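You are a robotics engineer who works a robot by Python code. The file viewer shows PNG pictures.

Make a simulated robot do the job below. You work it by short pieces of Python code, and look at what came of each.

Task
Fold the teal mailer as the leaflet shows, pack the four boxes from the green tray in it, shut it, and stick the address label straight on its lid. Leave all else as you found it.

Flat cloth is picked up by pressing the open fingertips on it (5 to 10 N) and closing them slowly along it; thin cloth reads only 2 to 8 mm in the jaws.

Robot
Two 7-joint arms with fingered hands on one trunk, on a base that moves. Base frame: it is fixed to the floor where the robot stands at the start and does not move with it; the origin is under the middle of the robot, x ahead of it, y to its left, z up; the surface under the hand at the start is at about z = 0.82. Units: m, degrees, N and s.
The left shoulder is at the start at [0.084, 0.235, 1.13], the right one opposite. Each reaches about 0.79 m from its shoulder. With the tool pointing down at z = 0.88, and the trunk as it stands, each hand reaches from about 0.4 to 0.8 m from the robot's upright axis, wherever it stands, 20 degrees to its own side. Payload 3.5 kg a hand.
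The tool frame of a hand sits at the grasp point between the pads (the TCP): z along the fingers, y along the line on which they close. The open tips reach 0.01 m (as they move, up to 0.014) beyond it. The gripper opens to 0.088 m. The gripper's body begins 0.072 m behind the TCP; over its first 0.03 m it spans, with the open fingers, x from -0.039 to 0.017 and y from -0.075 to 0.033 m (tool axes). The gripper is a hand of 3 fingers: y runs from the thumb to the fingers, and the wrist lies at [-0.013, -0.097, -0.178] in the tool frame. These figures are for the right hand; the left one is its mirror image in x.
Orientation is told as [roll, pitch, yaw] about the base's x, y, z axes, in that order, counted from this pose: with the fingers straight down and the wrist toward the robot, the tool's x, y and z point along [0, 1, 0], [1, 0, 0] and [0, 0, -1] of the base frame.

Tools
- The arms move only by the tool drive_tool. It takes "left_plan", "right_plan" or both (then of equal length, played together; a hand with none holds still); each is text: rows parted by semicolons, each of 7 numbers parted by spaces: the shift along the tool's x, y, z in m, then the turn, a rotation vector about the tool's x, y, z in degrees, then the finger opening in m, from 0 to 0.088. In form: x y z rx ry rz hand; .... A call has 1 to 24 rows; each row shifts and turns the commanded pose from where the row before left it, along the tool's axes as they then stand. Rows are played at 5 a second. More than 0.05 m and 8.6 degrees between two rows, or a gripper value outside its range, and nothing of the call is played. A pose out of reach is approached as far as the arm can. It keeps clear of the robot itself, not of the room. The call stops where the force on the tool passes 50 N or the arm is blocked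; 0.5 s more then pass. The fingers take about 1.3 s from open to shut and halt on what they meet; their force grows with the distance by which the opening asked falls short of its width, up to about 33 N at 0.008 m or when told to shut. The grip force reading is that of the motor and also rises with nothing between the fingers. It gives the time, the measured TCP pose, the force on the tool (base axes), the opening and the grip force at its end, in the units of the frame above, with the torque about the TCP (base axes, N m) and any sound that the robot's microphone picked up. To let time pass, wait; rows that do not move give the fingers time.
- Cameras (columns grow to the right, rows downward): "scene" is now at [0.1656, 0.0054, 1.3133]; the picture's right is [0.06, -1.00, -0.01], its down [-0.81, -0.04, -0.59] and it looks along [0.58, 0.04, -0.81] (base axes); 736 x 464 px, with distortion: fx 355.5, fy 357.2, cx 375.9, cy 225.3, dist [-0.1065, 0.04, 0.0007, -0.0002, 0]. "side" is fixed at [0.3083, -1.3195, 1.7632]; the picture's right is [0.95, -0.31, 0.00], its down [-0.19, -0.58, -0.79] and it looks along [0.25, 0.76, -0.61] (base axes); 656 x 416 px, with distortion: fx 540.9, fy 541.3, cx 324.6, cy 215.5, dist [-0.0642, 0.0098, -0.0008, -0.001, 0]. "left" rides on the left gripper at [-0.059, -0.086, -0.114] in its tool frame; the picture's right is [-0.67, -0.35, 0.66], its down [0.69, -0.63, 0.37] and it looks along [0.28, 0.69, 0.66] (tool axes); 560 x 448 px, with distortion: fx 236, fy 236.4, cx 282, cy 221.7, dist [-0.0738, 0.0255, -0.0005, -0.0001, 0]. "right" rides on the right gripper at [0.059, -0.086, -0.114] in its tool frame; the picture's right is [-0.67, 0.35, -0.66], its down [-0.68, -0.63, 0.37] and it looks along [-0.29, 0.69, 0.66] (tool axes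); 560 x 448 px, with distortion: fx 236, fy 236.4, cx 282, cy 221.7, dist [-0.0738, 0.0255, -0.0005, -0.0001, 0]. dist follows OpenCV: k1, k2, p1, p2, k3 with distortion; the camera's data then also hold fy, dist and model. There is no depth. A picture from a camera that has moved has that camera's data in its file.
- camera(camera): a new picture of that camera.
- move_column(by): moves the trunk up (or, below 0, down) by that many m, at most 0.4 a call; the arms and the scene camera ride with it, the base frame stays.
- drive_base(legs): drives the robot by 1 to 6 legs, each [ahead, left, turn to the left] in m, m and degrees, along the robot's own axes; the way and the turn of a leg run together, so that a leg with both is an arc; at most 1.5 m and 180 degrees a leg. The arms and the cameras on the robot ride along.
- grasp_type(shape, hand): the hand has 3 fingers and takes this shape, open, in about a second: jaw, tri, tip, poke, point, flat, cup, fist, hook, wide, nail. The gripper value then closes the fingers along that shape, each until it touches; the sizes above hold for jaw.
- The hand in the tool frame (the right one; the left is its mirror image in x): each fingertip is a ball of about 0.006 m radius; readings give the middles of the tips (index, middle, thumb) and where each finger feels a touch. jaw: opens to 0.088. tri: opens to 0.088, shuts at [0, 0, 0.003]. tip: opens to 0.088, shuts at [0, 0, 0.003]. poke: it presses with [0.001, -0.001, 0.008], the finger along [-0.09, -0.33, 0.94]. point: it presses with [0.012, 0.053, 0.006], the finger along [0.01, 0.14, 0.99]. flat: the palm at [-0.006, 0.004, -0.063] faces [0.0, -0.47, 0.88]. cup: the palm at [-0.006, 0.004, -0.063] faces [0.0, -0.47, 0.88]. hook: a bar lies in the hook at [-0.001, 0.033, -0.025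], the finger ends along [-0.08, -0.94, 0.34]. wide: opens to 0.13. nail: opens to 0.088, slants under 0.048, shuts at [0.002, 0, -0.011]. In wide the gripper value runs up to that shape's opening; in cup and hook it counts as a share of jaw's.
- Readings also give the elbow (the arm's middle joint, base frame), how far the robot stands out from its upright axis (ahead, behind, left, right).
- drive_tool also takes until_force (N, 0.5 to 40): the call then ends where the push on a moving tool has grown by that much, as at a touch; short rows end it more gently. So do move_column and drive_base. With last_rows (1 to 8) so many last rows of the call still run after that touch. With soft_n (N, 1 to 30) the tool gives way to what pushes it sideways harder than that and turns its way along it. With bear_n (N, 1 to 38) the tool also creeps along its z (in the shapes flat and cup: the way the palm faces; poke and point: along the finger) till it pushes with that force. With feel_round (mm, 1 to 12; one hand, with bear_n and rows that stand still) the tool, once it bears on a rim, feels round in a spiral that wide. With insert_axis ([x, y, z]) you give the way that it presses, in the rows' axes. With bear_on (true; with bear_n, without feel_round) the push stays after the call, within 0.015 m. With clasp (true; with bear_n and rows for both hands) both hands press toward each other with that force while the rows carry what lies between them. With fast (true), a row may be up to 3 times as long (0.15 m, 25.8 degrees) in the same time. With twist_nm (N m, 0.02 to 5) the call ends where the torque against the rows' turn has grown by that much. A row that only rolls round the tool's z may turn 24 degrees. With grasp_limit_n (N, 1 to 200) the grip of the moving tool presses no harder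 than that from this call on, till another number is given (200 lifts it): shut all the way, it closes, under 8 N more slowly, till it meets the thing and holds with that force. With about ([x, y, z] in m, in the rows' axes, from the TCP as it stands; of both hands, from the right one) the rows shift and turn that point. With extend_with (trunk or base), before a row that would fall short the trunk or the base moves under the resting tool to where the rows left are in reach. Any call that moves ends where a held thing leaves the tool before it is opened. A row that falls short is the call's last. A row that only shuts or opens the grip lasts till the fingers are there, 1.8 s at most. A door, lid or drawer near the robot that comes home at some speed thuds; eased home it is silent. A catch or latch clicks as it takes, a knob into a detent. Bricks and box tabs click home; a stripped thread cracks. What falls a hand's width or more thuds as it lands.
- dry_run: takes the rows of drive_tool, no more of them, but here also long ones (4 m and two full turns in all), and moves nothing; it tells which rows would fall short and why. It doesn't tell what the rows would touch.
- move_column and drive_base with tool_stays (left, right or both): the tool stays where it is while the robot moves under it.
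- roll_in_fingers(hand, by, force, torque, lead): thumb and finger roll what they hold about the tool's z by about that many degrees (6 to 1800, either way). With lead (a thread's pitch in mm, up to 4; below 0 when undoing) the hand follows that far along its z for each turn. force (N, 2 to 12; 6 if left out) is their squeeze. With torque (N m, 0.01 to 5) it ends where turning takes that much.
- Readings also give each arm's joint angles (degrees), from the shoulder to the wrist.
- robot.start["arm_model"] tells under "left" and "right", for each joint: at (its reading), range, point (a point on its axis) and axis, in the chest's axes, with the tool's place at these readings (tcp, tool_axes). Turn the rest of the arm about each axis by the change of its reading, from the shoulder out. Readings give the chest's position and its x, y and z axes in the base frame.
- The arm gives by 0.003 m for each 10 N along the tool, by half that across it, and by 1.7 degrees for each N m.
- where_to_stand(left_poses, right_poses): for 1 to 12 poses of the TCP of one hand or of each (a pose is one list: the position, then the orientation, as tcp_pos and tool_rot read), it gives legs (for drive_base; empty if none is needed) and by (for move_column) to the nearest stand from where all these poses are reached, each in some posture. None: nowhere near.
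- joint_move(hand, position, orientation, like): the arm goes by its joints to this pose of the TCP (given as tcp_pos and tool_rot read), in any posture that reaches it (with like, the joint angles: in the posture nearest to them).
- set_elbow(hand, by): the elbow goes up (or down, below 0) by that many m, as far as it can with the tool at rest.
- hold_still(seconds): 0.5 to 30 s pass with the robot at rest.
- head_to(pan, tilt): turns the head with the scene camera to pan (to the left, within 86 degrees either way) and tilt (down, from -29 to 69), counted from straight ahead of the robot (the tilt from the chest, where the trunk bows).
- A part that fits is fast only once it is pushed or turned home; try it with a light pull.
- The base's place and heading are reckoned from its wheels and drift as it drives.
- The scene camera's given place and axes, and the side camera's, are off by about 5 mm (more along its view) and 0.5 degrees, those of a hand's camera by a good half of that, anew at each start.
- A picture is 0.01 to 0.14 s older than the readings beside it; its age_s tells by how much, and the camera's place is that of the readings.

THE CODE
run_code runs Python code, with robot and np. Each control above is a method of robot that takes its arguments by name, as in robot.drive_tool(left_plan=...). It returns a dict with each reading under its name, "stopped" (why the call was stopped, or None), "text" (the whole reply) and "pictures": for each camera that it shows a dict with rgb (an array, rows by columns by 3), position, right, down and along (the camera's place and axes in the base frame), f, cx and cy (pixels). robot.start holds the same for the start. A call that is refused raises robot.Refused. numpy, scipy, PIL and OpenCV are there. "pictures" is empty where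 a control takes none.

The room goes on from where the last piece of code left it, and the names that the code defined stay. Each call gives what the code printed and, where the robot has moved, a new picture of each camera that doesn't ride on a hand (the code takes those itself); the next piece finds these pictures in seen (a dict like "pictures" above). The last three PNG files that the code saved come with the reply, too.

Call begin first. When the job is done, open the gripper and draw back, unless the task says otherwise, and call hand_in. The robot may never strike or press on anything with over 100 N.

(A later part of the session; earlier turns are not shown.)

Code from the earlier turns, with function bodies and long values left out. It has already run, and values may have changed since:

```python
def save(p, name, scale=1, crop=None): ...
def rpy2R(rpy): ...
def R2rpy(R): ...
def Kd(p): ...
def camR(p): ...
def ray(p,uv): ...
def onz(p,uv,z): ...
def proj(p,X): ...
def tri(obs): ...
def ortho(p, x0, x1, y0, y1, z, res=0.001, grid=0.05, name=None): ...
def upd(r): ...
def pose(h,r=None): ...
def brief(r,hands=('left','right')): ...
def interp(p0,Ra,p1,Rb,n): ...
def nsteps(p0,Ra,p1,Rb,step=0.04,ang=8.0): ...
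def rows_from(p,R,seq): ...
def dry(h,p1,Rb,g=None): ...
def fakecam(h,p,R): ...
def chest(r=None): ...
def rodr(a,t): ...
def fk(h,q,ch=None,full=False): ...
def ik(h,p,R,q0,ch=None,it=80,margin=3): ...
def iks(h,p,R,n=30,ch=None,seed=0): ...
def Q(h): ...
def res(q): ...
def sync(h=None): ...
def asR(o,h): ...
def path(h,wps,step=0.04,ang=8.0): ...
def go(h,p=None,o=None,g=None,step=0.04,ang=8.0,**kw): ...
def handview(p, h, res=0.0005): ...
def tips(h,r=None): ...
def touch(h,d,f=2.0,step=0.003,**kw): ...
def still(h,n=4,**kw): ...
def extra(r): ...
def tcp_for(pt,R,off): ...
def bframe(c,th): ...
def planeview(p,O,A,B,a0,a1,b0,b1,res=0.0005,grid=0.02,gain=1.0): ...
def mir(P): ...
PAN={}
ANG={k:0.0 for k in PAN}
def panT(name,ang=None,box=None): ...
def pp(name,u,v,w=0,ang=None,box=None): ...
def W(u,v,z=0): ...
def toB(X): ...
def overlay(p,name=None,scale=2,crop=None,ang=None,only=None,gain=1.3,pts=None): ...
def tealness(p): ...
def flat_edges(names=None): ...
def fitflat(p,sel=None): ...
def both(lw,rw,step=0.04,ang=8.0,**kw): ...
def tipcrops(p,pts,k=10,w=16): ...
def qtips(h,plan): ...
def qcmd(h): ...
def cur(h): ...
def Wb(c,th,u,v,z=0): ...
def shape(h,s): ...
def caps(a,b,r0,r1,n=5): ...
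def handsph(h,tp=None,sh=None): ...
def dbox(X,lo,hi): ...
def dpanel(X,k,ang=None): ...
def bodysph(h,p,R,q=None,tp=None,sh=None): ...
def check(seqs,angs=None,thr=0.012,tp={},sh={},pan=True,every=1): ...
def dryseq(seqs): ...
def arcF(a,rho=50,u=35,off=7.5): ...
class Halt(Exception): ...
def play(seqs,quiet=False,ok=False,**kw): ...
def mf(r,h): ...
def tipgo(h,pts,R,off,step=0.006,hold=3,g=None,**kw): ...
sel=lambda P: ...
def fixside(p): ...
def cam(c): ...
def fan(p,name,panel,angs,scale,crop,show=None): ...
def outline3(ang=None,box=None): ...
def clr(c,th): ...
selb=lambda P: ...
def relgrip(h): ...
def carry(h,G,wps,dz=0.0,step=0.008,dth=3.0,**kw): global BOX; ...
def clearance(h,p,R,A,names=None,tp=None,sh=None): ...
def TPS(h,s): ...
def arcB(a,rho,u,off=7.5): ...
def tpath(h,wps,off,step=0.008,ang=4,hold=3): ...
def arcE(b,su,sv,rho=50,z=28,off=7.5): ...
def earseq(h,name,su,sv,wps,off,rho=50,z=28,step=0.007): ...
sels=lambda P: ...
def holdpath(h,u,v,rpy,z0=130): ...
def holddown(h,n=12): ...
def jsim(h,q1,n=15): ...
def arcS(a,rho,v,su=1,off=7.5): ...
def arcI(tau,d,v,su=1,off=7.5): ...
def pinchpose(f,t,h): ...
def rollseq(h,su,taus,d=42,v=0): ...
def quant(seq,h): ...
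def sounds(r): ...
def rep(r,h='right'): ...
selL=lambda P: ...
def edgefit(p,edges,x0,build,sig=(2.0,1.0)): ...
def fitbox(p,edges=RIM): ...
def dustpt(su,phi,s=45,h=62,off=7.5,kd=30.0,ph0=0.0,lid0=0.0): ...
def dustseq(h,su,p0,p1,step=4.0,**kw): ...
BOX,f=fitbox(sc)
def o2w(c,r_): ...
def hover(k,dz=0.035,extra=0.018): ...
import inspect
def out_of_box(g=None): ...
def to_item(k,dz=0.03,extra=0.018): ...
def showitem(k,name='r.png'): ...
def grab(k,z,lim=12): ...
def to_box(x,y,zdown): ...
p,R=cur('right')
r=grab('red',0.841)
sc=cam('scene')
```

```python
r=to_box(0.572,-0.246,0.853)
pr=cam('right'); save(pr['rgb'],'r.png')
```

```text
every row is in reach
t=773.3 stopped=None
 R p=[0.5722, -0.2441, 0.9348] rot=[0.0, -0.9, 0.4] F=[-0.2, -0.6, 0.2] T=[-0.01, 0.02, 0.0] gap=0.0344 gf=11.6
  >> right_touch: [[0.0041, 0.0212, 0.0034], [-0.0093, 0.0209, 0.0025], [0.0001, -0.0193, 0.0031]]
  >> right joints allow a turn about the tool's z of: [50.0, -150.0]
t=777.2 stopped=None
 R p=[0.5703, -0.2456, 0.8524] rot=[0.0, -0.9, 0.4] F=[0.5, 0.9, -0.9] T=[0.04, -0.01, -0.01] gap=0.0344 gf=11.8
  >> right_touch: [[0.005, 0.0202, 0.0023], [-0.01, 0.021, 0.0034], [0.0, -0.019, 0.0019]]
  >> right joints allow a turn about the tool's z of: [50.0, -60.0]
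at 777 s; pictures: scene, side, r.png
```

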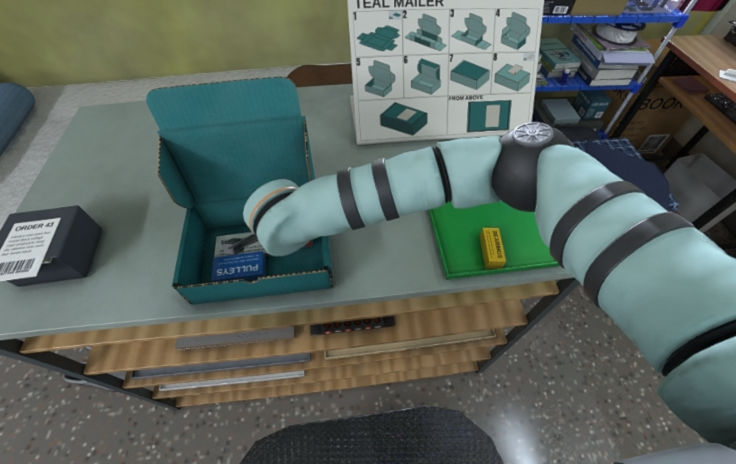

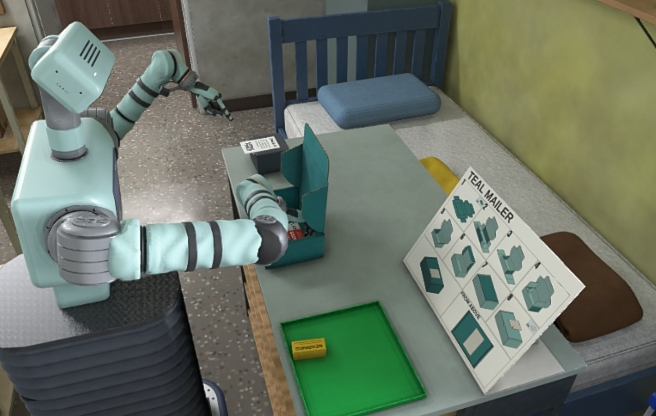

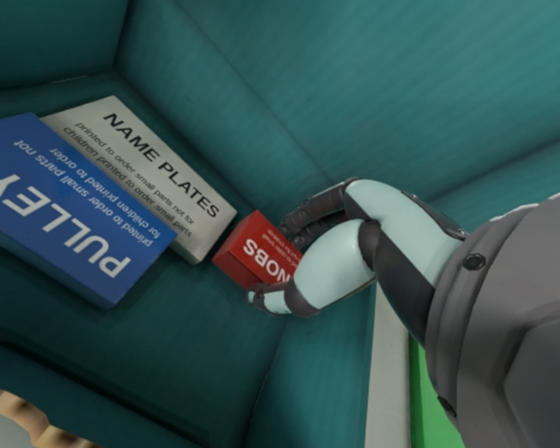

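```python
r=touch('right',[0,0,-0.02],f=2.5,step=0.002)
z=pose('right')[0][2]; print(z)
assert r['stopped'] and z<0.8415
p,R=cur('right')
r=play({'right':[(p,R,0.042),(p,R,0.049)]+[(p,R,0.049)]*5},ok=True)
assert not r.get('right_touch'), r.get('right_touch')
out_of_box()
r=to_item('yellow')
showitem('yellow')
```

```text
t=779.5 stopped=stopped in row 9 (right hand): the force on the tool changed by as much as was asked; the commanded pose now lies on the row's line, as far along as the tool got
 R p=[0.5723, -0.2444, 0.839] rot=[0.0, -1.0, 0.4] F=[-0.7, -0.2, -0.2] T=[0.03, -0.03, 0.03] gap=0.0348 gf=11.3
  >> right_touch: [[0.0051, 0.0208, 0.0031], [-0.0094, 0.0212, 0.0027], [-0.0005, -0.0195, 0.0019]]
  >> right joints allow a turn about the tool's z of: [50.0, -60.0]
  >> stopped in row 9 (right hand): the force on the tool changed by as much as was asked; the commanded pose now lies on the row's line, as far along as the tool got
0.839
t=782.5 stopped=None
 R p=[0.5727, -0.2461, 0.8381] rot=[0.0, -1.0, 0.4] F=[-0.4, -0.1, 0.2] T=[0.0, -0.05, 0.0] gap=0.0474 gf=0.0
  >> left_mean force: [-0.05, -0.07, 0.0]
  >> right_mean force: [0.03, -0.07, 0.07]
  >> right joints allow a turn about the tool's z of: [50.0, -60.0]
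every row is in reach
t=789.6 stopped=None
 R p=[0.5101, -0.5889, 0.8793] rot=[0.2, -1.1, 81.2] F=[0.5, 0.6, -0.2] T=[-0.02, -0.02, 0.0] gap=0.0474 gf=0.1
  >> right joints allow a turn about the tool's z of: [20.0, -210.0]
at 790 s; pictures: scene, side, r.png
```

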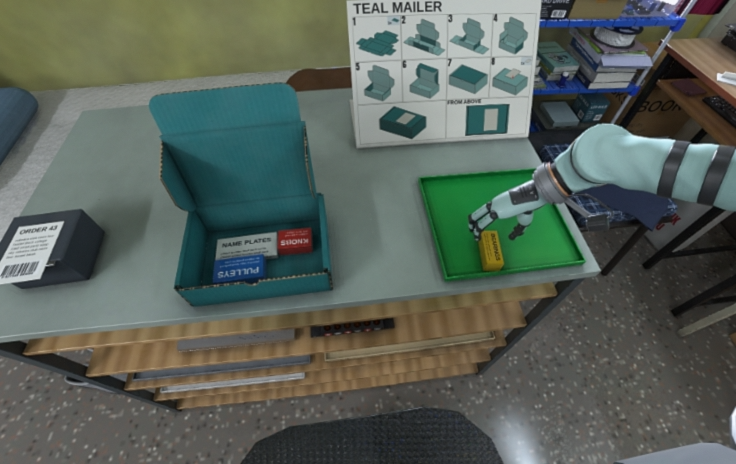

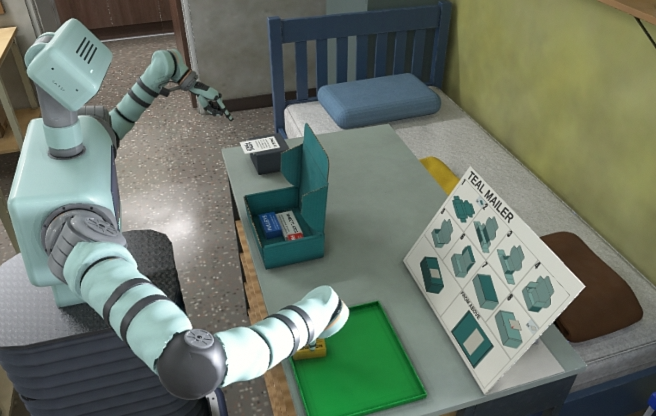

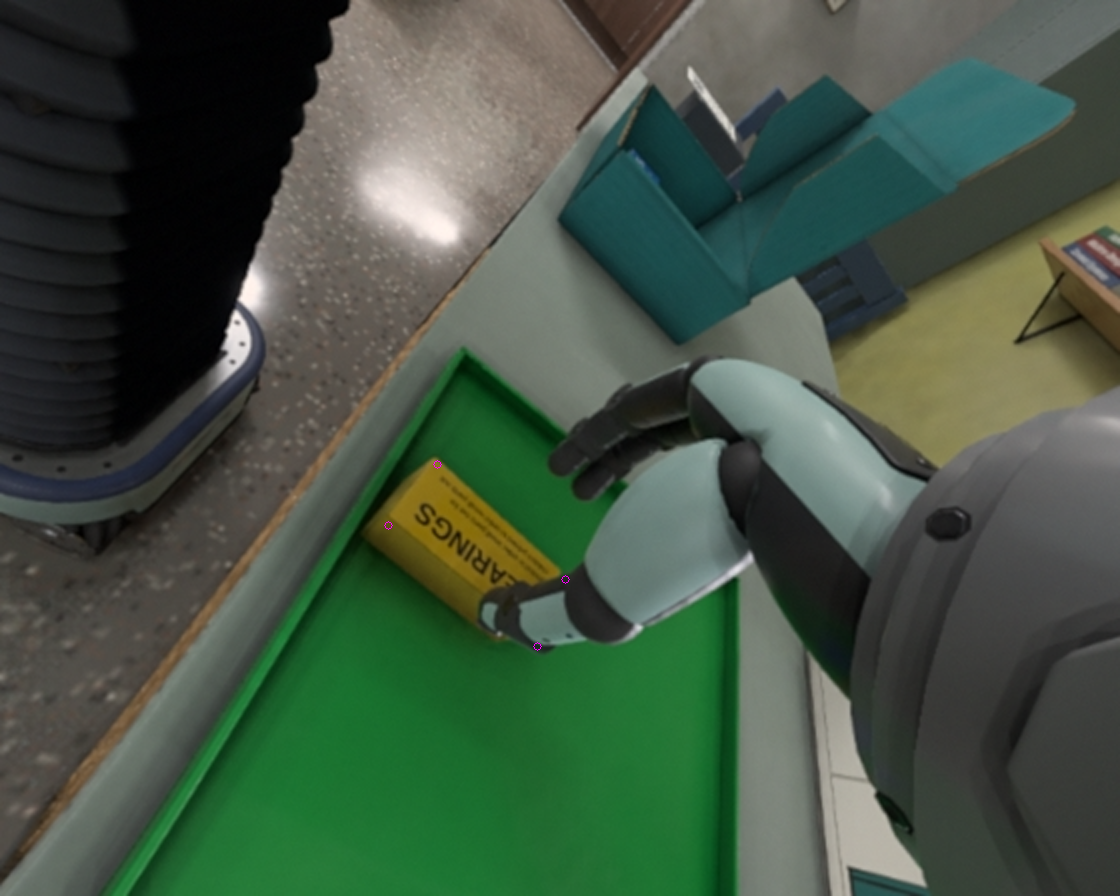

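```python
r=grab('yellow',0.846)
r=to_box(0.517,-0.236,0.858)
pr=cam('right'); save(pr['rgb'],'r.png')
```

```text
t=791.4 stopped=None
 R p=[0.5114, -0.5918, 0.8464] rot=[0.2, -1.1, 81.2] F=[0.7, -0.4, -0.1] T=[0.0, -0.02, 0.01] gap=0.0474 gf=0.0
  >> right joints allow a turn about the tool's z of: [20.0, -210.0]
t=793.6 stopped=None
 R p=[0.5115, -0.5917, 0.8467] rot=[0.2, -1.1, 81.2] F=[0.6, -0.5, 0.6] T=[0.01, 0.02, 0.0] gap=0.0261 gf=11.2
  >> left_mean force: [0.0, 0.08, 0.26]
  >> right_mean force: [0.08, 0.23, 0.02]
  >> right_touch: [[0.0048, 0.0157, 0.0026], [-0.0086, 0.0154, 0.003], [0.0007, -0.0137, 0.0026]]
  >> right joints allow a turn about the tool's z of: [20.0, -210.0]
F [-0.26 -0.11 -0.87] 0.0248 [[0.0047, 0.014, 0.0035], [-0.009, 0.0161, 0.0032], [0.0006, -0.0151, 0.0028]]
every row is in reach
t=801.1 stopped=None
 R p=[0.5172, -0.2368, 0.9352] rot=[-0.3, -0.8, 0.4] F=[0.1, 0.2, 0.1] T=[-0.01, -0.02, 0.0] gap=0.0250 gf=12.3
  >> right_touch: [[0.005, 0.0154, 0.0028], [-0.0089, 0.0151, 0.0026], [0.0001, -0.0154, 0.0032]]
  >> right joints allow a turn about the tool's z of: [30.0, -200.0]
t=805.3 stopped=None
 R p=[0.5171, -0.234, 0.8595] rot=[-0.3, -0.8, 0.4] F=[0.0, -0.1, -1.9] T=[0.0, 0.0, 0.0] gap=0.0245 gf=12.5
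  >> right_touch: [[0.005, 0.0153, 0.003], [-0.0097, 0.0136, 0.0033], [-0.0002, -0.0155, 0.0019]]
  >> right joints allow a turn about the tool's z of: [30.0, -70.0]
at 805 s; pictures: scene, side, r.png
```

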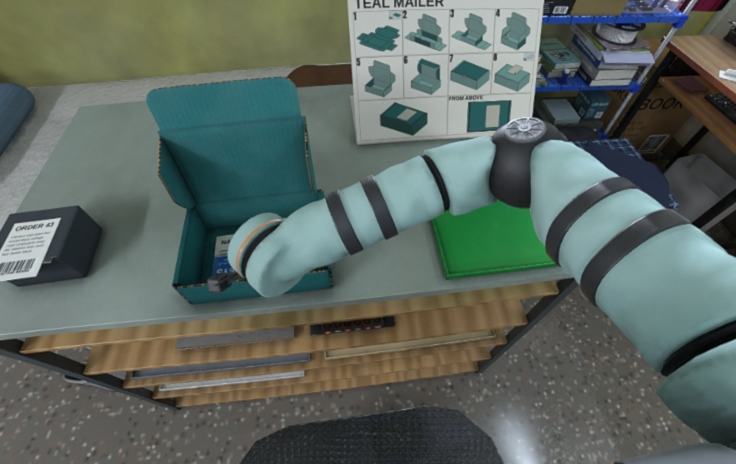

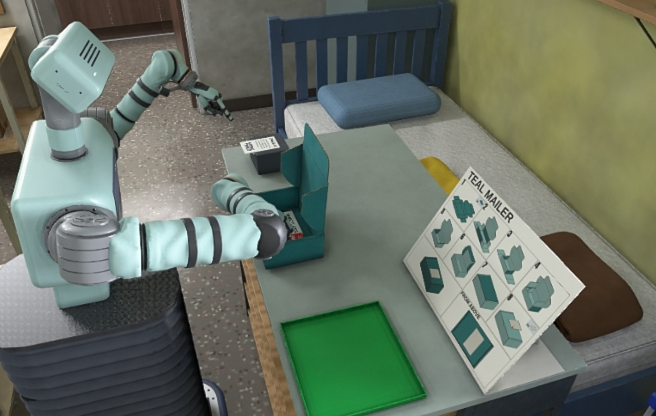

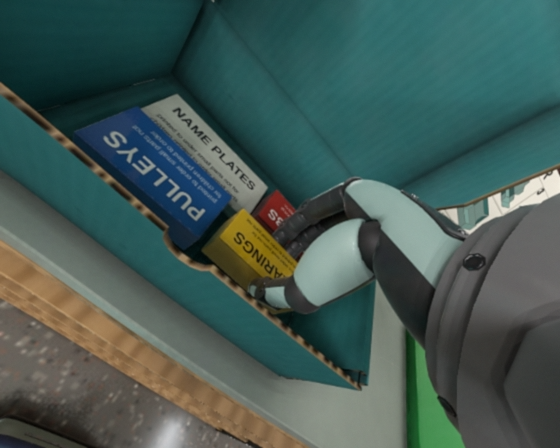

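```python
r=touch('right',[0,0,-0.02],f=2.5,step=0.002)
z=pose('right')[0][2]; print(z)
assert r['stopped'] and z<0.8475
p,R=cur('right')
r=play({'right':[(p,R,0.032),(p,R,0.039)]+[(p,R,0.039)]*5},ok=True)
assert not r.get('right_touch'), r.get('right_touch')
out_of_box()
p,R=cur('right')
play({'right':path('right',[((0.49,p[1],0.97),R,0.039),((0.46,-0.48,1.0),(0,-1,20),0.039)],step=0.035,ang=7)})
sc=cam('scene'); overlay(sc,'o.png',scale=3,crop=(110,50,370,320))
```

```text
t=807.5 stopped=stopped in row 8 (right hand): the force on the tool changed by as much as was asked; the commanded pose now lies on the row's line, as far along as the tool got
 R p=[0.5167, -0.2357, 0.8465] rot=[-0.3, -0.8, 0.4] F=[-0.8, 0.1, -0.1] T=[-0.02, 0.0, 0.0] gap=0.0244 gf=12.3
  >> right_touch: [[0.0047, 0.0142, 0.003], [-0.0092, 0.0144, 0.0033], [-0.001, -0.0152, 0.0024]]
  >> right joints allow a turn about the tool's z of: [30.0, -70.0]
  >> stopped in row 8 (right hand): the force on the tool changed by as much as was asked; the commanded pose now lies on the row's line, as far along as the tool got
0.8465
t=810.0 stopped=None
 R p=[0.5168, -0.2358, 0.8466] rot=[-0.3, -0.8, 0.4] F=[-0.8, -0.4, -0.8] T=[-0.02, 0.03, -0.03] gap=0.0389 gf=0.0
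  >> left_mean force: [-0.07, 0.1, 0.02]
  >> right_mean force: [0.05, -0.06, -0.01]
  >> right joints allow a turn about the tool's z of: [30.0, -70.0]
t=814.5 stopped=None
 R p=[0.461, -0.4819, 0.9992] rot=[0.3, -0.7, 20.1] F=[0.2, 0.2, 0.5] T=[0.0, 0.0, 0.01] gap=0.0390 gf=0.0
  >> right joints allow a turn about the tool's z of: [0.0, -130.0]
at 814 s; pictures: scene, side, o.png
```

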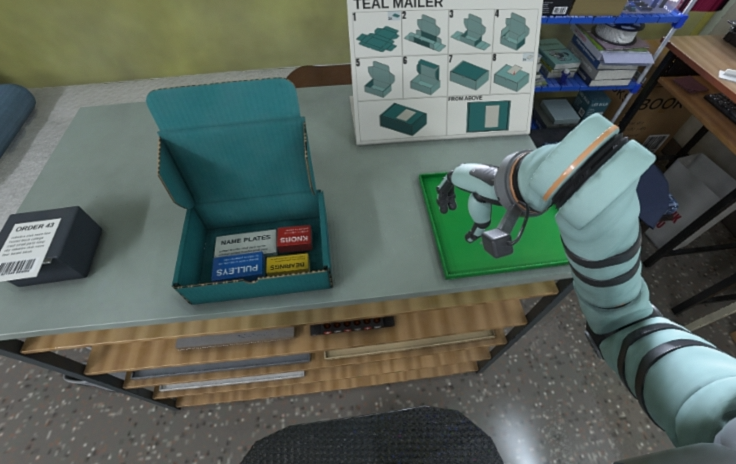

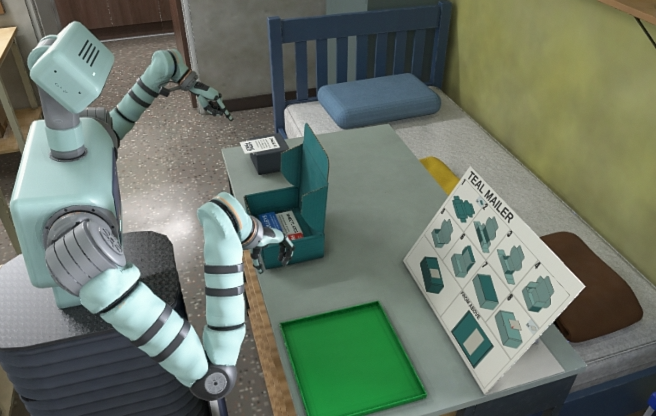

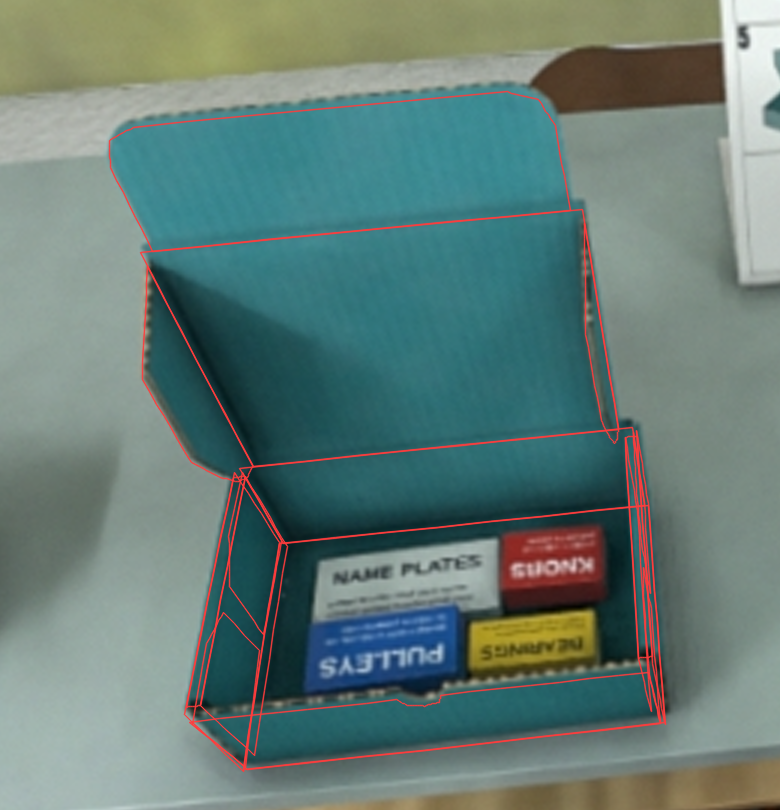

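```python
r=robot.drive_base(legs=[[-0.02,0.138,0]]); upd(r); sync()
r=robot.head_to(pan=0,tilt=44); upd(r); sync()
print([l for l in r['text'].split('\n') if 'base' in l or 'chest' in l])
print(pose('left'),pose('right')[0]); print(Q('left'),Q('right'))
sc=cam('scene')
print(BOX, ANG)
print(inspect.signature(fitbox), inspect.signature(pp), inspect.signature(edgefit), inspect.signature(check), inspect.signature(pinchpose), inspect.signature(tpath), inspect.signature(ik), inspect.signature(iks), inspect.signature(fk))
print({k:(type(v), v if k in('lid','tuck','dL') else None) for k,v in PAN.items()})
overlay(sc,'o.png',scale=3,crop=(240,50,520,380))
```

```text
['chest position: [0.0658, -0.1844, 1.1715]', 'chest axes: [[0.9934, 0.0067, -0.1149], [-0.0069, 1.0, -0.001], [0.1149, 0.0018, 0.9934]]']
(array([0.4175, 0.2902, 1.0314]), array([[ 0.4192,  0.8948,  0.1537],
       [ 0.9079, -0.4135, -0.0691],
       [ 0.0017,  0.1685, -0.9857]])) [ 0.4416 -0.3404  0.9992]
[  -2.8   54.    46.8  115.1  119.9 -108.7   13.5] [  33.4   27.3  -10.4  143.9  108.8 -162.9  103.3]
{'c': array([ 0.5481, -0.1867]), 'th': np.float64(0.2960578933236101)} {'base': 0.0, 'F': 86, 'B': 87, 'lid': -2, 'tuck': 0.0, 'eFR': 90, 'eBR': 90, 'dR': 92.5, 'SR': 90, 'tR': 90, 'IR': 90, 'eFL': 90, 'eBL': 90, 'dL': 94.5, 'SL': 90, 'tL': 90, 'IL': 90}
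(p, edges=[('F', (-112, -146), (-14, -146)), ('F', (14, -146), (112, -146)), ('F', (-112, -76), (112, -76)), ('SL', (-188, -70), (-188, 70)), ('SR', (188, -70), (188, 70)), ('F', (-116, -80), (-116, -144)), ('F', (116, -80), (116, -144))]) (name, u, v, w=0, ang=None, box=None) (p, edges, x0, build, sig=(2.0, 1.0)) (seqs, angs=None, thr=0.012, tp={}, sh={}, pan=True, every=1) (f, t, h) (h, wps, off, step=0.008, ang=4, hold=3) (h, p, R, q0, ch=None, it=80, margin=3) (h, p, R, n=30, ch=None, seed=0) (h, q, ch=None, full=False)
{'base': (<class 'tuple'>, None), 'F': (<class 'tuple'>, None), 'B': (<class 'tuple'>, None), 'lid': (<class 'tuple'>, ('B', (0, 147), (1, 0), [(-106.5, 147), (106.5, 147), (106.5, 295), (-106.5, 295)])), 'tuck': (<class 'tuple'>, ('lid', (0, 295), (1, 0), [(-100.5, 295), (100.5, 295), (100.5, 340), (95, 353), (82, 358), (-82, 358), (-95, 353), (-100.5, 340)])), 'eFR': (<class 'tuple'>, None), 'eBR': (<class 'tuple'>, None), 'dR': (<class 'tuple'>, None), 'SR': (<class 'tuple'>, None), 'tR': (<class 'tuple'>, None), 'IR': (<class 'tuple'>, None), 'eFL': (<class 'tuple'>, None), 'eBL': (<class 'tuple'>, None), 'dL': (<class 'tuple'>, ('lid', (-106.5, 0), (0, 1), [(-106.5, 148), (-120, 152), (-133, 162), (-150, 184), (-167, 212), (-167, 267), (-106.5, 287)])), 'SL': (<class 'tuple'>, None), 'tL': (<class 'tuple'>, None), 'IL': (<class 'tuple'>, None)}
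at 817 s; pictures: scene, side, o.png
```

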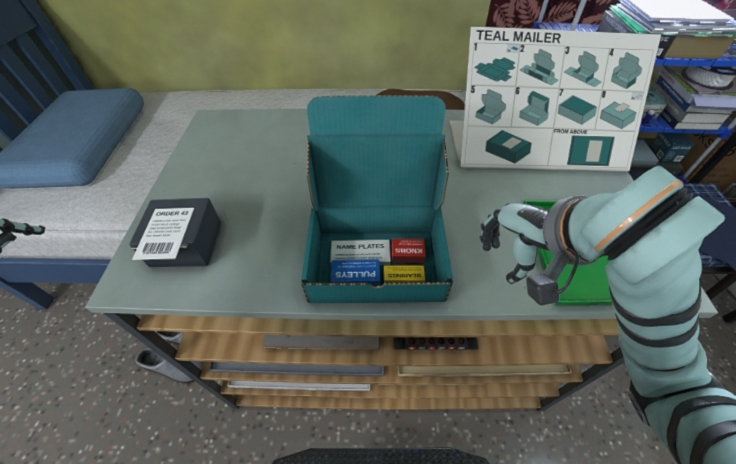

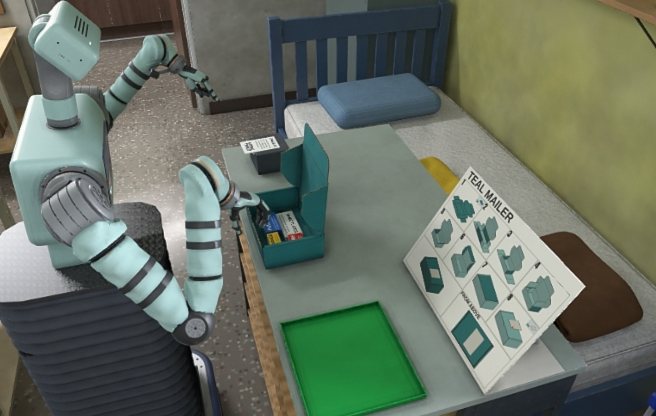

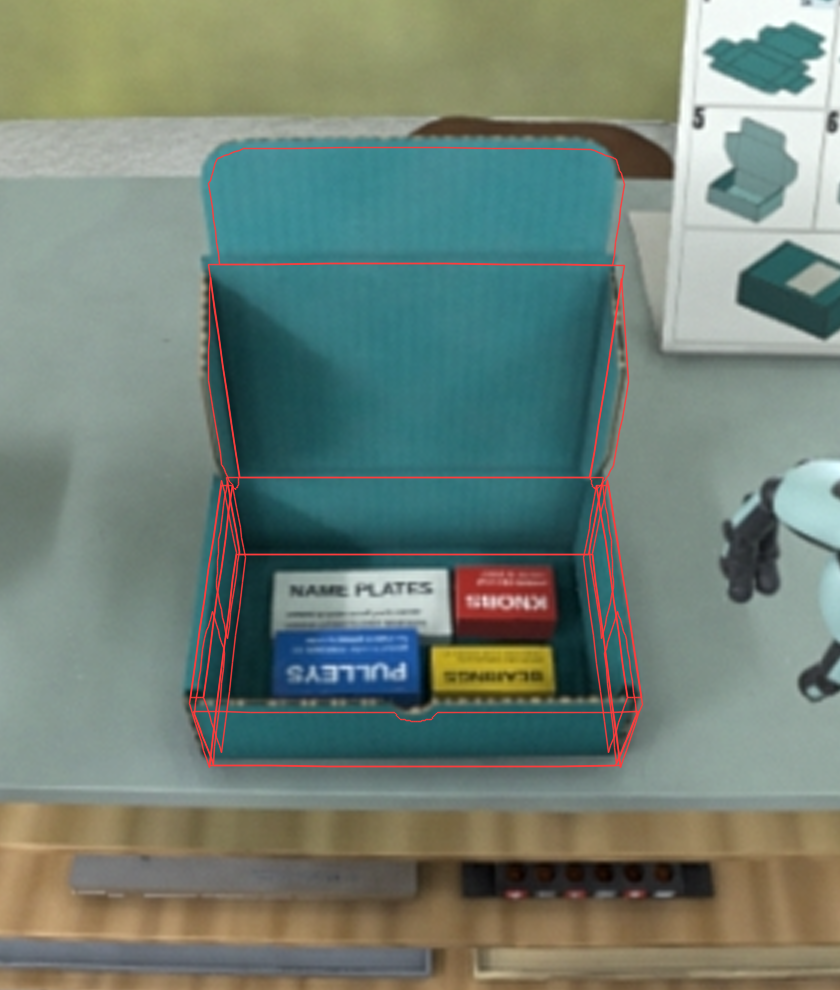

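```python
B2,f=fitbox(sc); print(B2, f if np.isscalar(f) else type(f))
print(pp('tuck',0,358),pp('tuck',0,358,w=1.5),pp('lid',0,295),pp('lid',0,147),pp('F',0,-146))
for j in robot.start['arm_model']['right']['joints'] if 'joints' in robot.start['arm_model']['right'] else []: print(j['range'])
for pit,p in [(-15,(0.64,-0.187,1.09)),(-75,(0.60,-0.187,1.035))]:
    for yaw in [0]:
        s=iks('right',np.array(p),rpy2R([0,pit,yaw]))
        print(pit, [np.round(x[0] if isinstance(x,tuple) else x,0).tolist() for x in s[:6]])
print(rpy2R([0,-75,0]))
```

```text
{'c': array([ 0.5544, -0.1865]), 'th': np.float64(1.0348351466711478)} -2.5484442710876465
[ 0.6462 -0.1862  1.1021] [ 0.6447 -0.1862  1.1022] [ 0.6407 -0.1862  1.0393] [ 0.6278 -0.1863  0.8919] [ 0.4672 -0.1871  0.8908]
-15 [45.0, 34.0, 32.0, 19.0, 14.0, 10.0]
-75 [40.0, 33.0, 4.0, 3.0, 3.0, 3.0]
[[ 0.      0.2588  0.9659]
 [ 1.      0.      0.    ]
 [ 0.      0.9659 -0.2588]]
at 817 s; pictures: none, as the robot has not moved
```

```python
am=robot.start['arm_model']['right']; print(type(am), am.keys() if hasattr(am,'keys') else len(am))
for k,v in am.items():
    if isinstance(v,list) and isinstance(v[0],dict): print([j['range'] for j in v])
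for pit,p in [(-15,(0.64,-0.187,1.09)),(-75,(0.60,-0.187,1.035))]:
    s=iks('right',np.array(p),rpy2R([0,pit,0]))
    for x in s[:5]: print(pit, np.round(x[0]), np.round(x[1]))
```

```text
<class 'dict'> dict_keys(['at', 'range', 'point', 'axis', 'slides', 'tcp', 'tool_axes'])
-15 45.0 [  80.   26.  -46.   95.   67. -119.  104.]
-15 34.0 [  70.   11.  -28.   94.   53. -127.   91.]
-15 32.0 [ 130.   35. -115.   96. -131.   63.  -95.]
-15 19.0 [  64.   -4.  -13.   94.   34. -126.   73.]
-15 14.0 [ 111.   39.  -89.   96. -150.   86. -114.]
-75 40.0 [  55.   25.  -70.  104.   90.  102. -122.]
-75 33.0 [  68.   28.  -84.  105.   -8. -119.  139.]
-75 4.0 [ 13. -19. -23. 102. -98. -24.  84.]
-75 3.0 [ 13. -20. -22. 102. -98. -24.  84.]
-75 3.0 [ 13. -20. -22. 102. -98. -23.  84.]
at 817 s; pictures: none, as the robot has not moved
```

```python
print(am['range'])
BOX.update(B2); BOX['th']=0.7
HG=pp('lid',0,147); print(HG)
L1=0.148
def chain(al,th,r,H=None):
    # al: lid lean toward robot from vertical (deg); th: tuck angle. returns crease, point on tuck midplane
    H=HG if H is None else H
    a=np.radians(al); b=np.radians(al+th); y=np.radians(BOX['th'])
    ex=np.array([np.cos(y),np.sin(y),0]); ez=np.array([0,0,1.])
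    C=H+L1*(-np.sin(a)*ex+np.cos(a)*ez)
    return C, C+r*(-np.sin(b)*ex+np.cos(b)*ez)
def tuckpath(keys,r=0.049,g=0.0,n=None):
    out=[]
    for (a0,t0,p0),(a1,t1,p1) in zip(keys[:-1],keys[1:]):
        m=int(np.ceil(max(abs(a1-a0)/2.5,abs(t1-t0)/4,abs(p1-p0)/4)))
        for i in range(1,m+1):
            s=i/m; al=a0+(a1-a0)*s; th=t0+(t1-t0)*s; pit=p0+(p1-p0)*s
            R=rpy2R([0,pit,BOX['th']]); P=chain(al,th,r)[1]
            out.append((P-R@np.array([0,0,0.003]),R,g))
    return out
keys=[(-5,0,-8),(10,6,-18),(5,25,-30),(-4,55,-48),(-12,96,-70)]
tp_=tuckpath(keys)
R0=rpy2R([0,-8,BOX['th']]); P0=chain(-5,0,0.049)[1]-R0@np.array([0,0,0.003])
pre=path('right',[((0.44,-0.34,1.10),(0,-20,15),0.04),((0.55,-0.20,1.15),R0,0.04),(P0+[0,0,0.05],R0,0.04),(P0,R0,0.04)])
print(len(pre),len(tp_))
dryseq({'right':pre[::2]+[pre[-1]]+tp_[2::3]})
```

```text
[[-66.0, 170.0], [-23.0, 147.0], [-147.0, 147.0], [2.0, 144.0], [-164.0, 164.0], [-164.0, 164.0], [-172.0, 172.0]]
[ 0.6341 -0.1855  0.8919]
14 30
right hand would fall short: row 1, 2, 3 (row 1: joint 4, 6 at its end (1 is at the shoulder); short by 0.023 m and 6.0 degrees; another posture of the arm reaches the last pose; with extend_with the robot looks for a place from which the rows are in reach)
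at 817 s; pictures: scene, side
```

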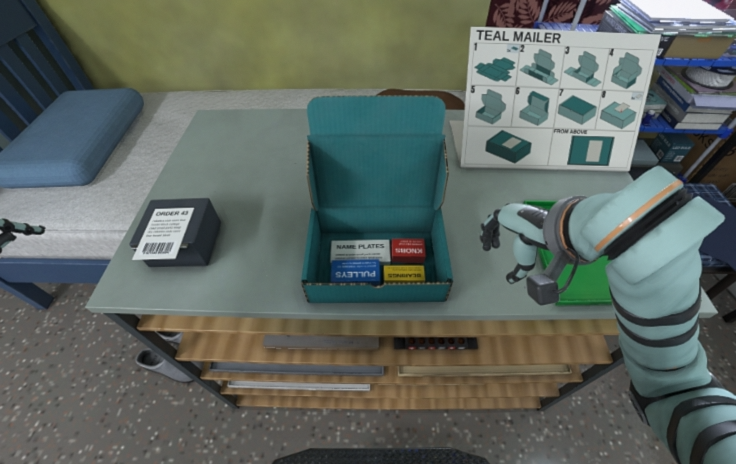

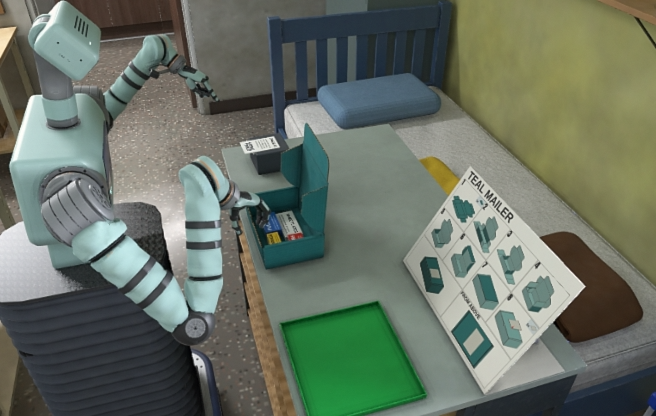

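```python
Rl=rpy2R([0,-25,-75])
lw=path('left',[((0.52,0.22,1.05),(0,-15,-50),0.088),((0.60,0.07,1.02),Rl,0.088)])
dryseq({'left':lw})
pre=path('right',[((0.50,-0.36,1.05),(0,-10,15),0.04),((0.56,-0.26,1.15),R0,0.04),(P0+[0,0,0.06],R0,0.04)])
fin=[(P0,R0,0.04)]
dryseq({'right':pre+fin+tp_[2::3]})
print(len(pre))
```

```text
every row is in reach
every row is in reach
10
at 817 s; pictures: scene, side
```

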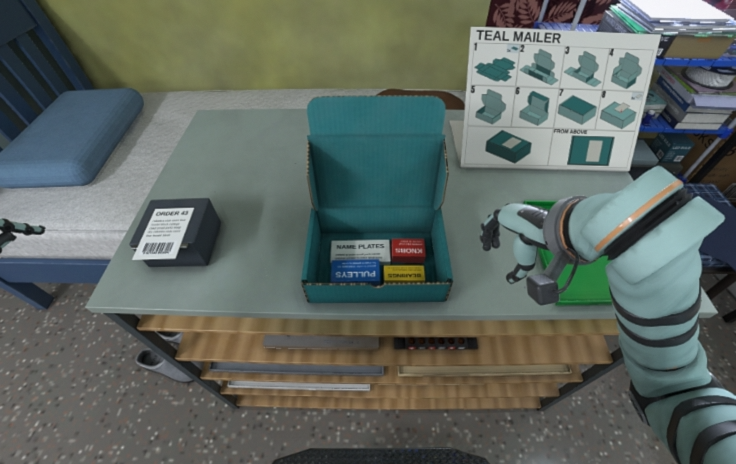

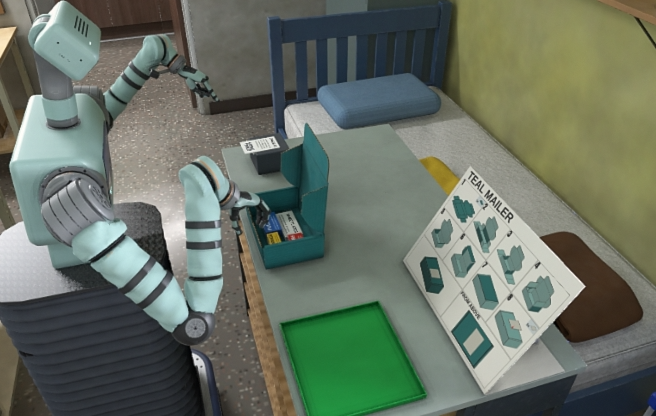

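```python
play({'left':lw})
r=play({'right':pre})
pl=cam('left'); pr=cam('right')
overlay(pl,'l.png',scale=2); overlay(pr,'r.png',scale=2)
print(Q('right'))
```

```text
t=820.3 stopped=None
 L p=[0.601, 0.0707, 1.0199] rot=[-0.6, -32.7, -74.1] F=[0.2, 0.3, -0.2] T=[0.02, 0.04, -0.02] gap=0.0000 gf=0.1
  >> left joints allow a turn about the tool's z of: [40.0, -150.0]
t=823.6 stopped=None
 R p=[0.6499, -0.184, 1.1515] rot=[0.1, -7.8, 0.6] F=[0.0, 0.1, -0.2] T=[-0.05, 0.03, 0.01] gap=0.0390 gf=0.0
  >> right joints allow a turn about the tool's z of: [70.0, -110.0]
[  88.8   23.5  -39.3   84.2   80.6 -126.1  100.7]
at 824 s; pictures: scene, side, l.png, r.png
```

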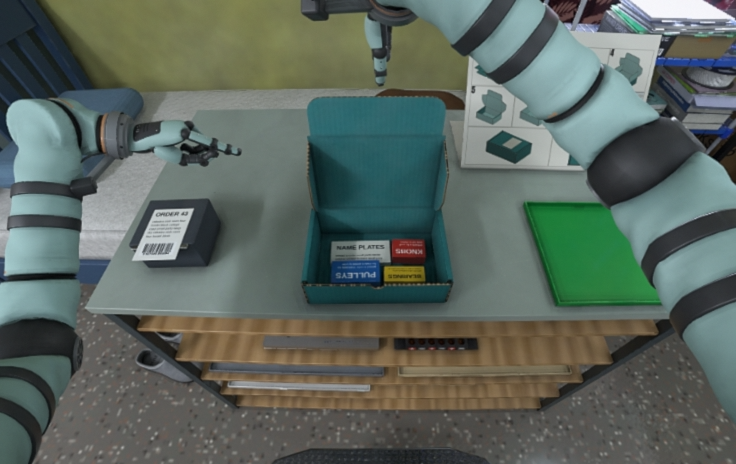

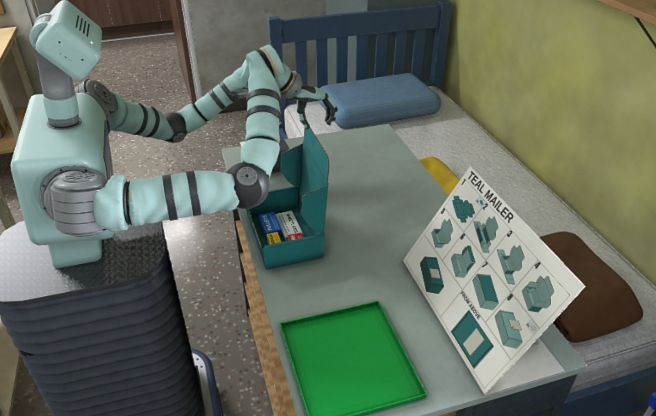

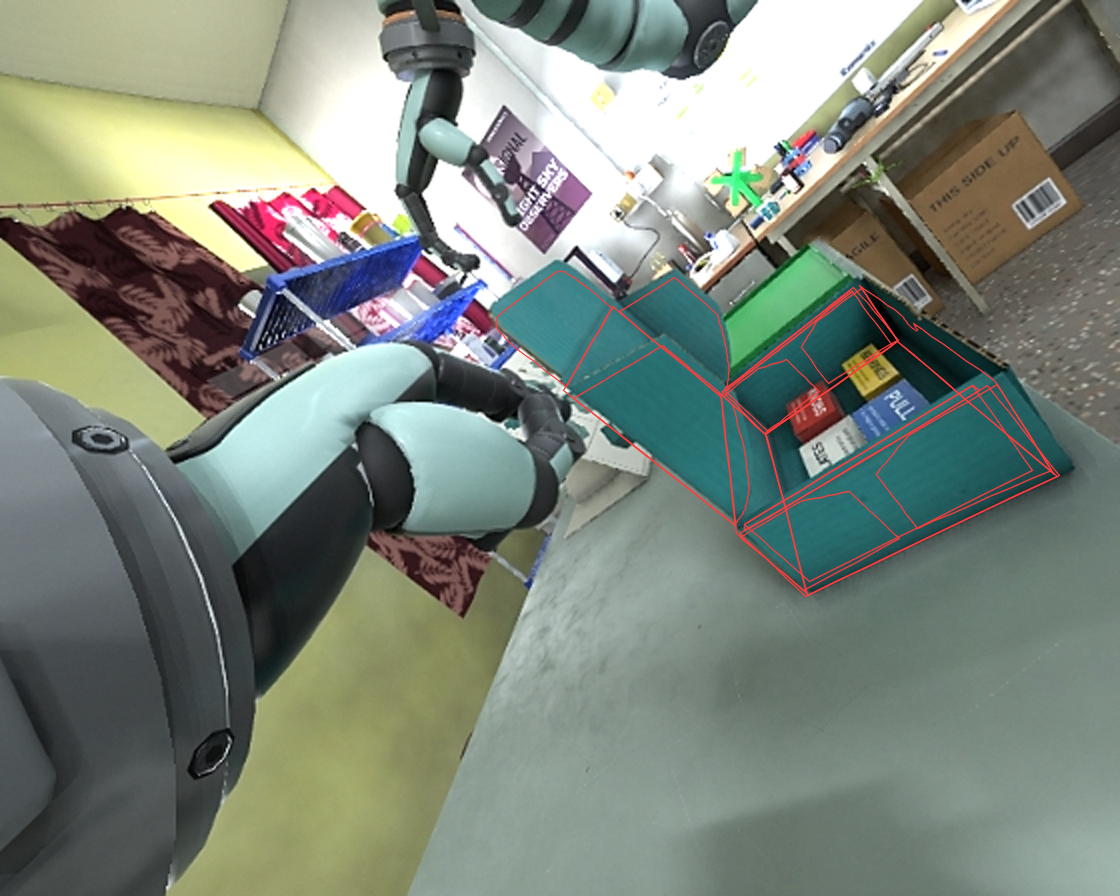

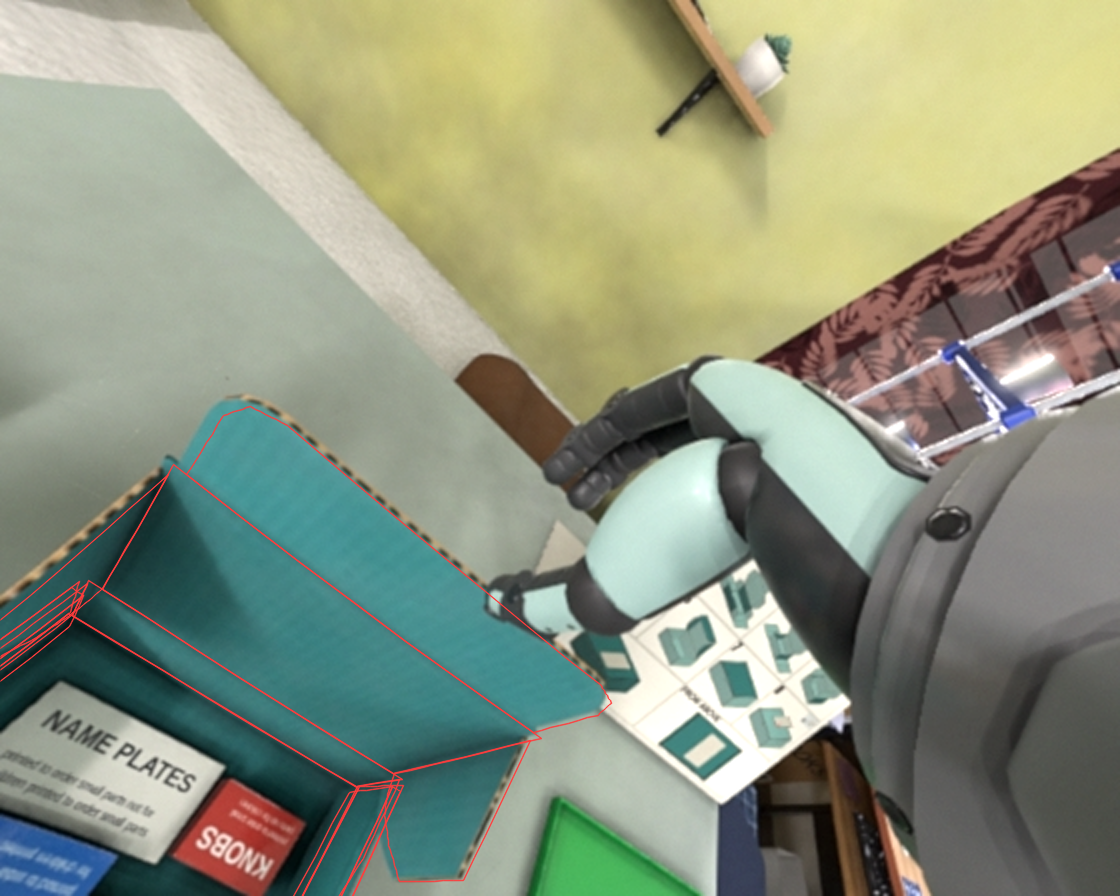

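```python
print(R2rpy(cur('left')[1]), R2rpy(pose('left')[1]), cur('left')[0])
r=touch('right',P0-cur('right')[0],f=2.5,step=0.006)
p,R=cur('right')
r=play({'right':[(p,R,0.02),(p,R,0.008),(p,R,0.0),(p,R,0.0),(p,R,0.0)]},ok=True,grasp_limit_n=18)
print(r['right_fingertips'])
pl=cam('left'); pr=cam('right')
overlay(pl,'l.png',scale=3,crop=(200,60,420,260)); overlay(pr,'r.png',scale=2)
```

```text
[  0. -25. -75.] [ -0.6 -32.7 -74.1] [0.6  0.07 1.02]
t=827.1 stopped=None
 R p=[0.6487, -0.1855, 1.0893] rot=[0.1, -7.8, 0.6] F=[0.7, 0.1, 0.1] T=[-0.03, 0.0, -0.03] gap=0.0390 gf=0.1
  >> right joints allow a turn about the tool's z of: [40.0, -120.0]
t=830.0 stopped=None
 R p=[0.6495, -0.1855, 1.0903] rot=[0.1, -7.7, 0.6] F=[0.8, 0.2, -0.4] T=[-0.01, 0.01, 0.0] gap=0.0020 gf=17.7
  >> left_mean force: [-0.06, 0.03, 0.11]
  >> right_mean force: [0.13, 0.02, -0.03]
  >> right_touch: [[0.0023, 0.0016, 0.0022], [-0.0081, 0.0016, 0.0022], [0.0002, -0.0017, 0.0019]]
  >> right joints allow a turn about the tool's z of: [40.0, -120.0]
[[0.0025, 0.004, 0.0021], [-0.008, 0.0041, 0.0038], [-0.0002, -0.0057, 0.0011]]
at 830 s; pictures: scene, side, l.png, r.png
```

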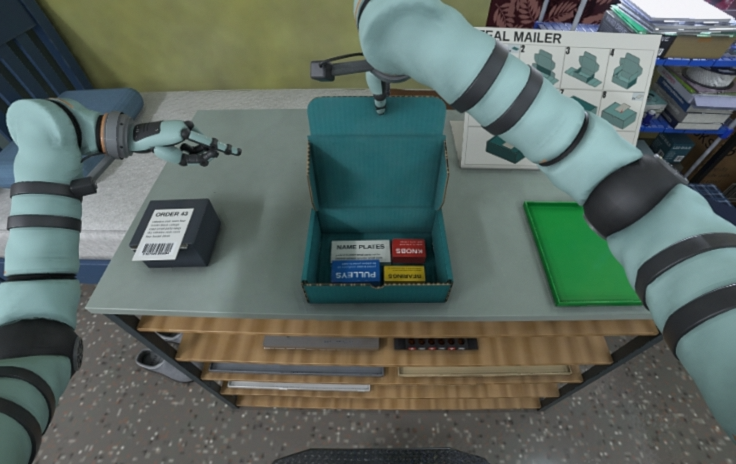

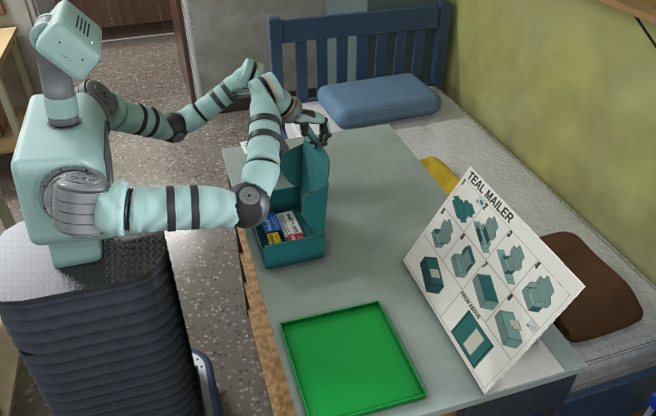

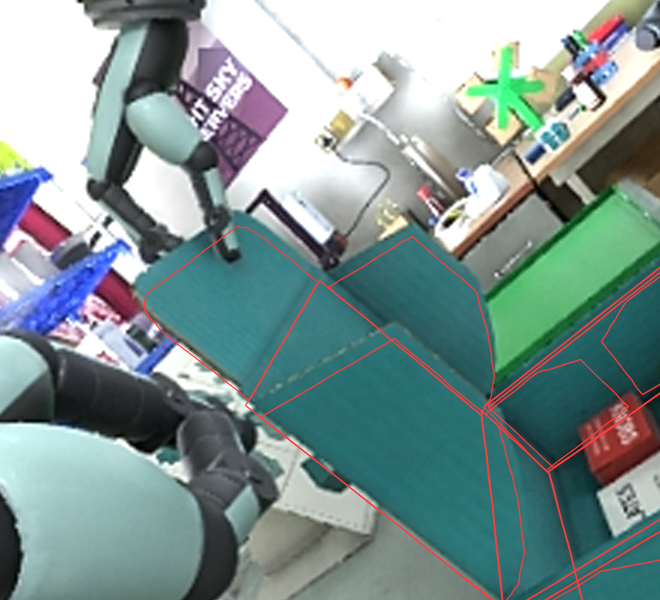

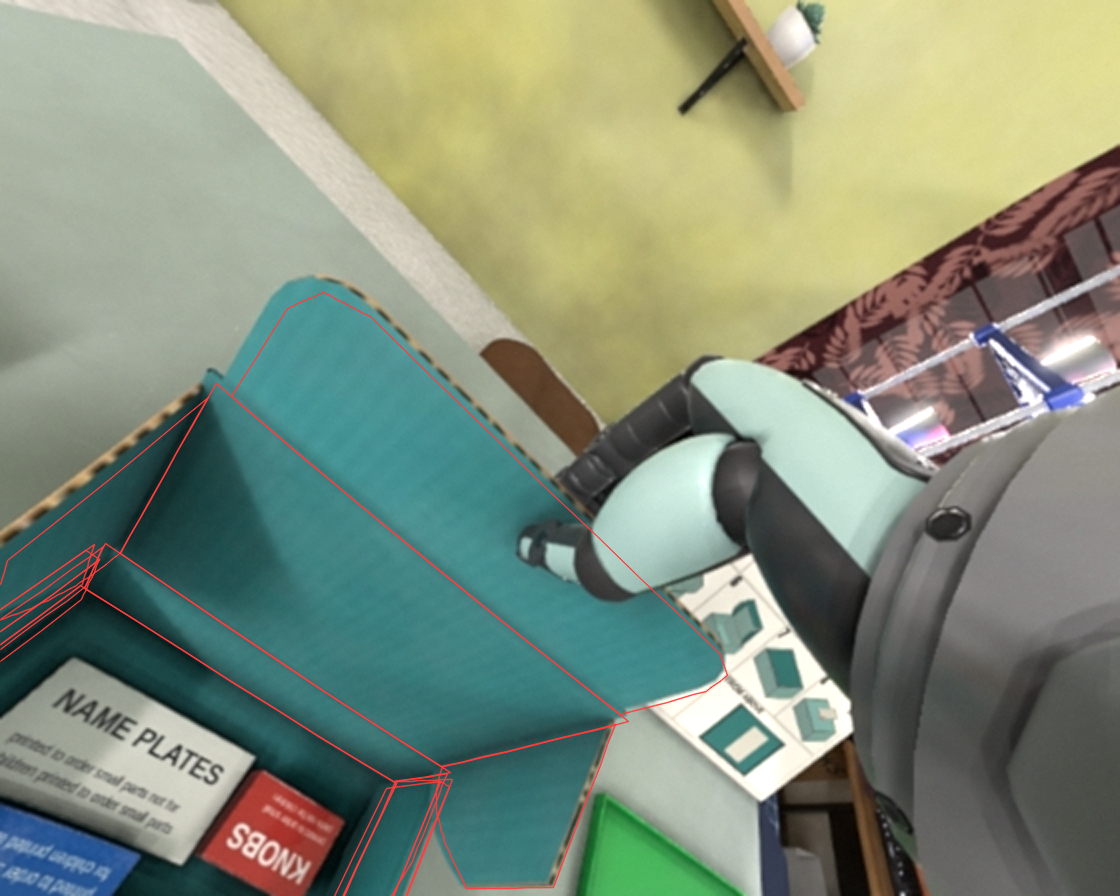

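```python
sync('left')
L1=0.152; RP=0.1975-L1+0.0005
print(np.linalg.norm(pose('right')[0]+pose('right')[1]@np.array([0,0,0.002])-HG), RP)
RP=np.linalg.norm(P0+R0@np.array([0,0,0.003])-HG)-L1; print(RP)
def run_tuck(keys,g=0.0):
    tp_=tuckpath(keys,r=RP,g=g)
    r=play({'right':tp_+[tp_[-1]]*4},ok=True,until_force=14)
    print('meanF',mf(r,'right'),'T',r['right_wrist_torque'],'gap',r['right_finger_gap'])
    return r
r=run_tuck([(-5,0,-8),(8,6,-15),(5,22,-26)])
pl=cam('left'); ANG['lid']=5+3; ANG['tuck']=22
overlay(pl,'l.png',scale=3,crop=(200,60,460,300))
```

```text
0.19711894389703266 0.04600000000000001
0.0449999999999999
Traceback (most recent call last):
  File "code122", line 10, in <module>
    r=run_tuck([(-5,0,-8),(8,6,-15),(5,22,-26)])
  File "code122", line 7, in run_tuck
    r=play({'right':tp_+[tp_[-1]]*4},ok=True,until_force=14)
  File "code34", line 5, in play
    r=_play(seqs,quiet,**kw)
  File "code9", line 17, in play
    r=upd(robot.drive_tool(**args,**kw))
          ~~~~~~~~~~~~~~~~^^^^^^^^^^^^^
Refused: row 1 steps farther than a row can; nothing moved
at 830 s; pictures: scene, side
```

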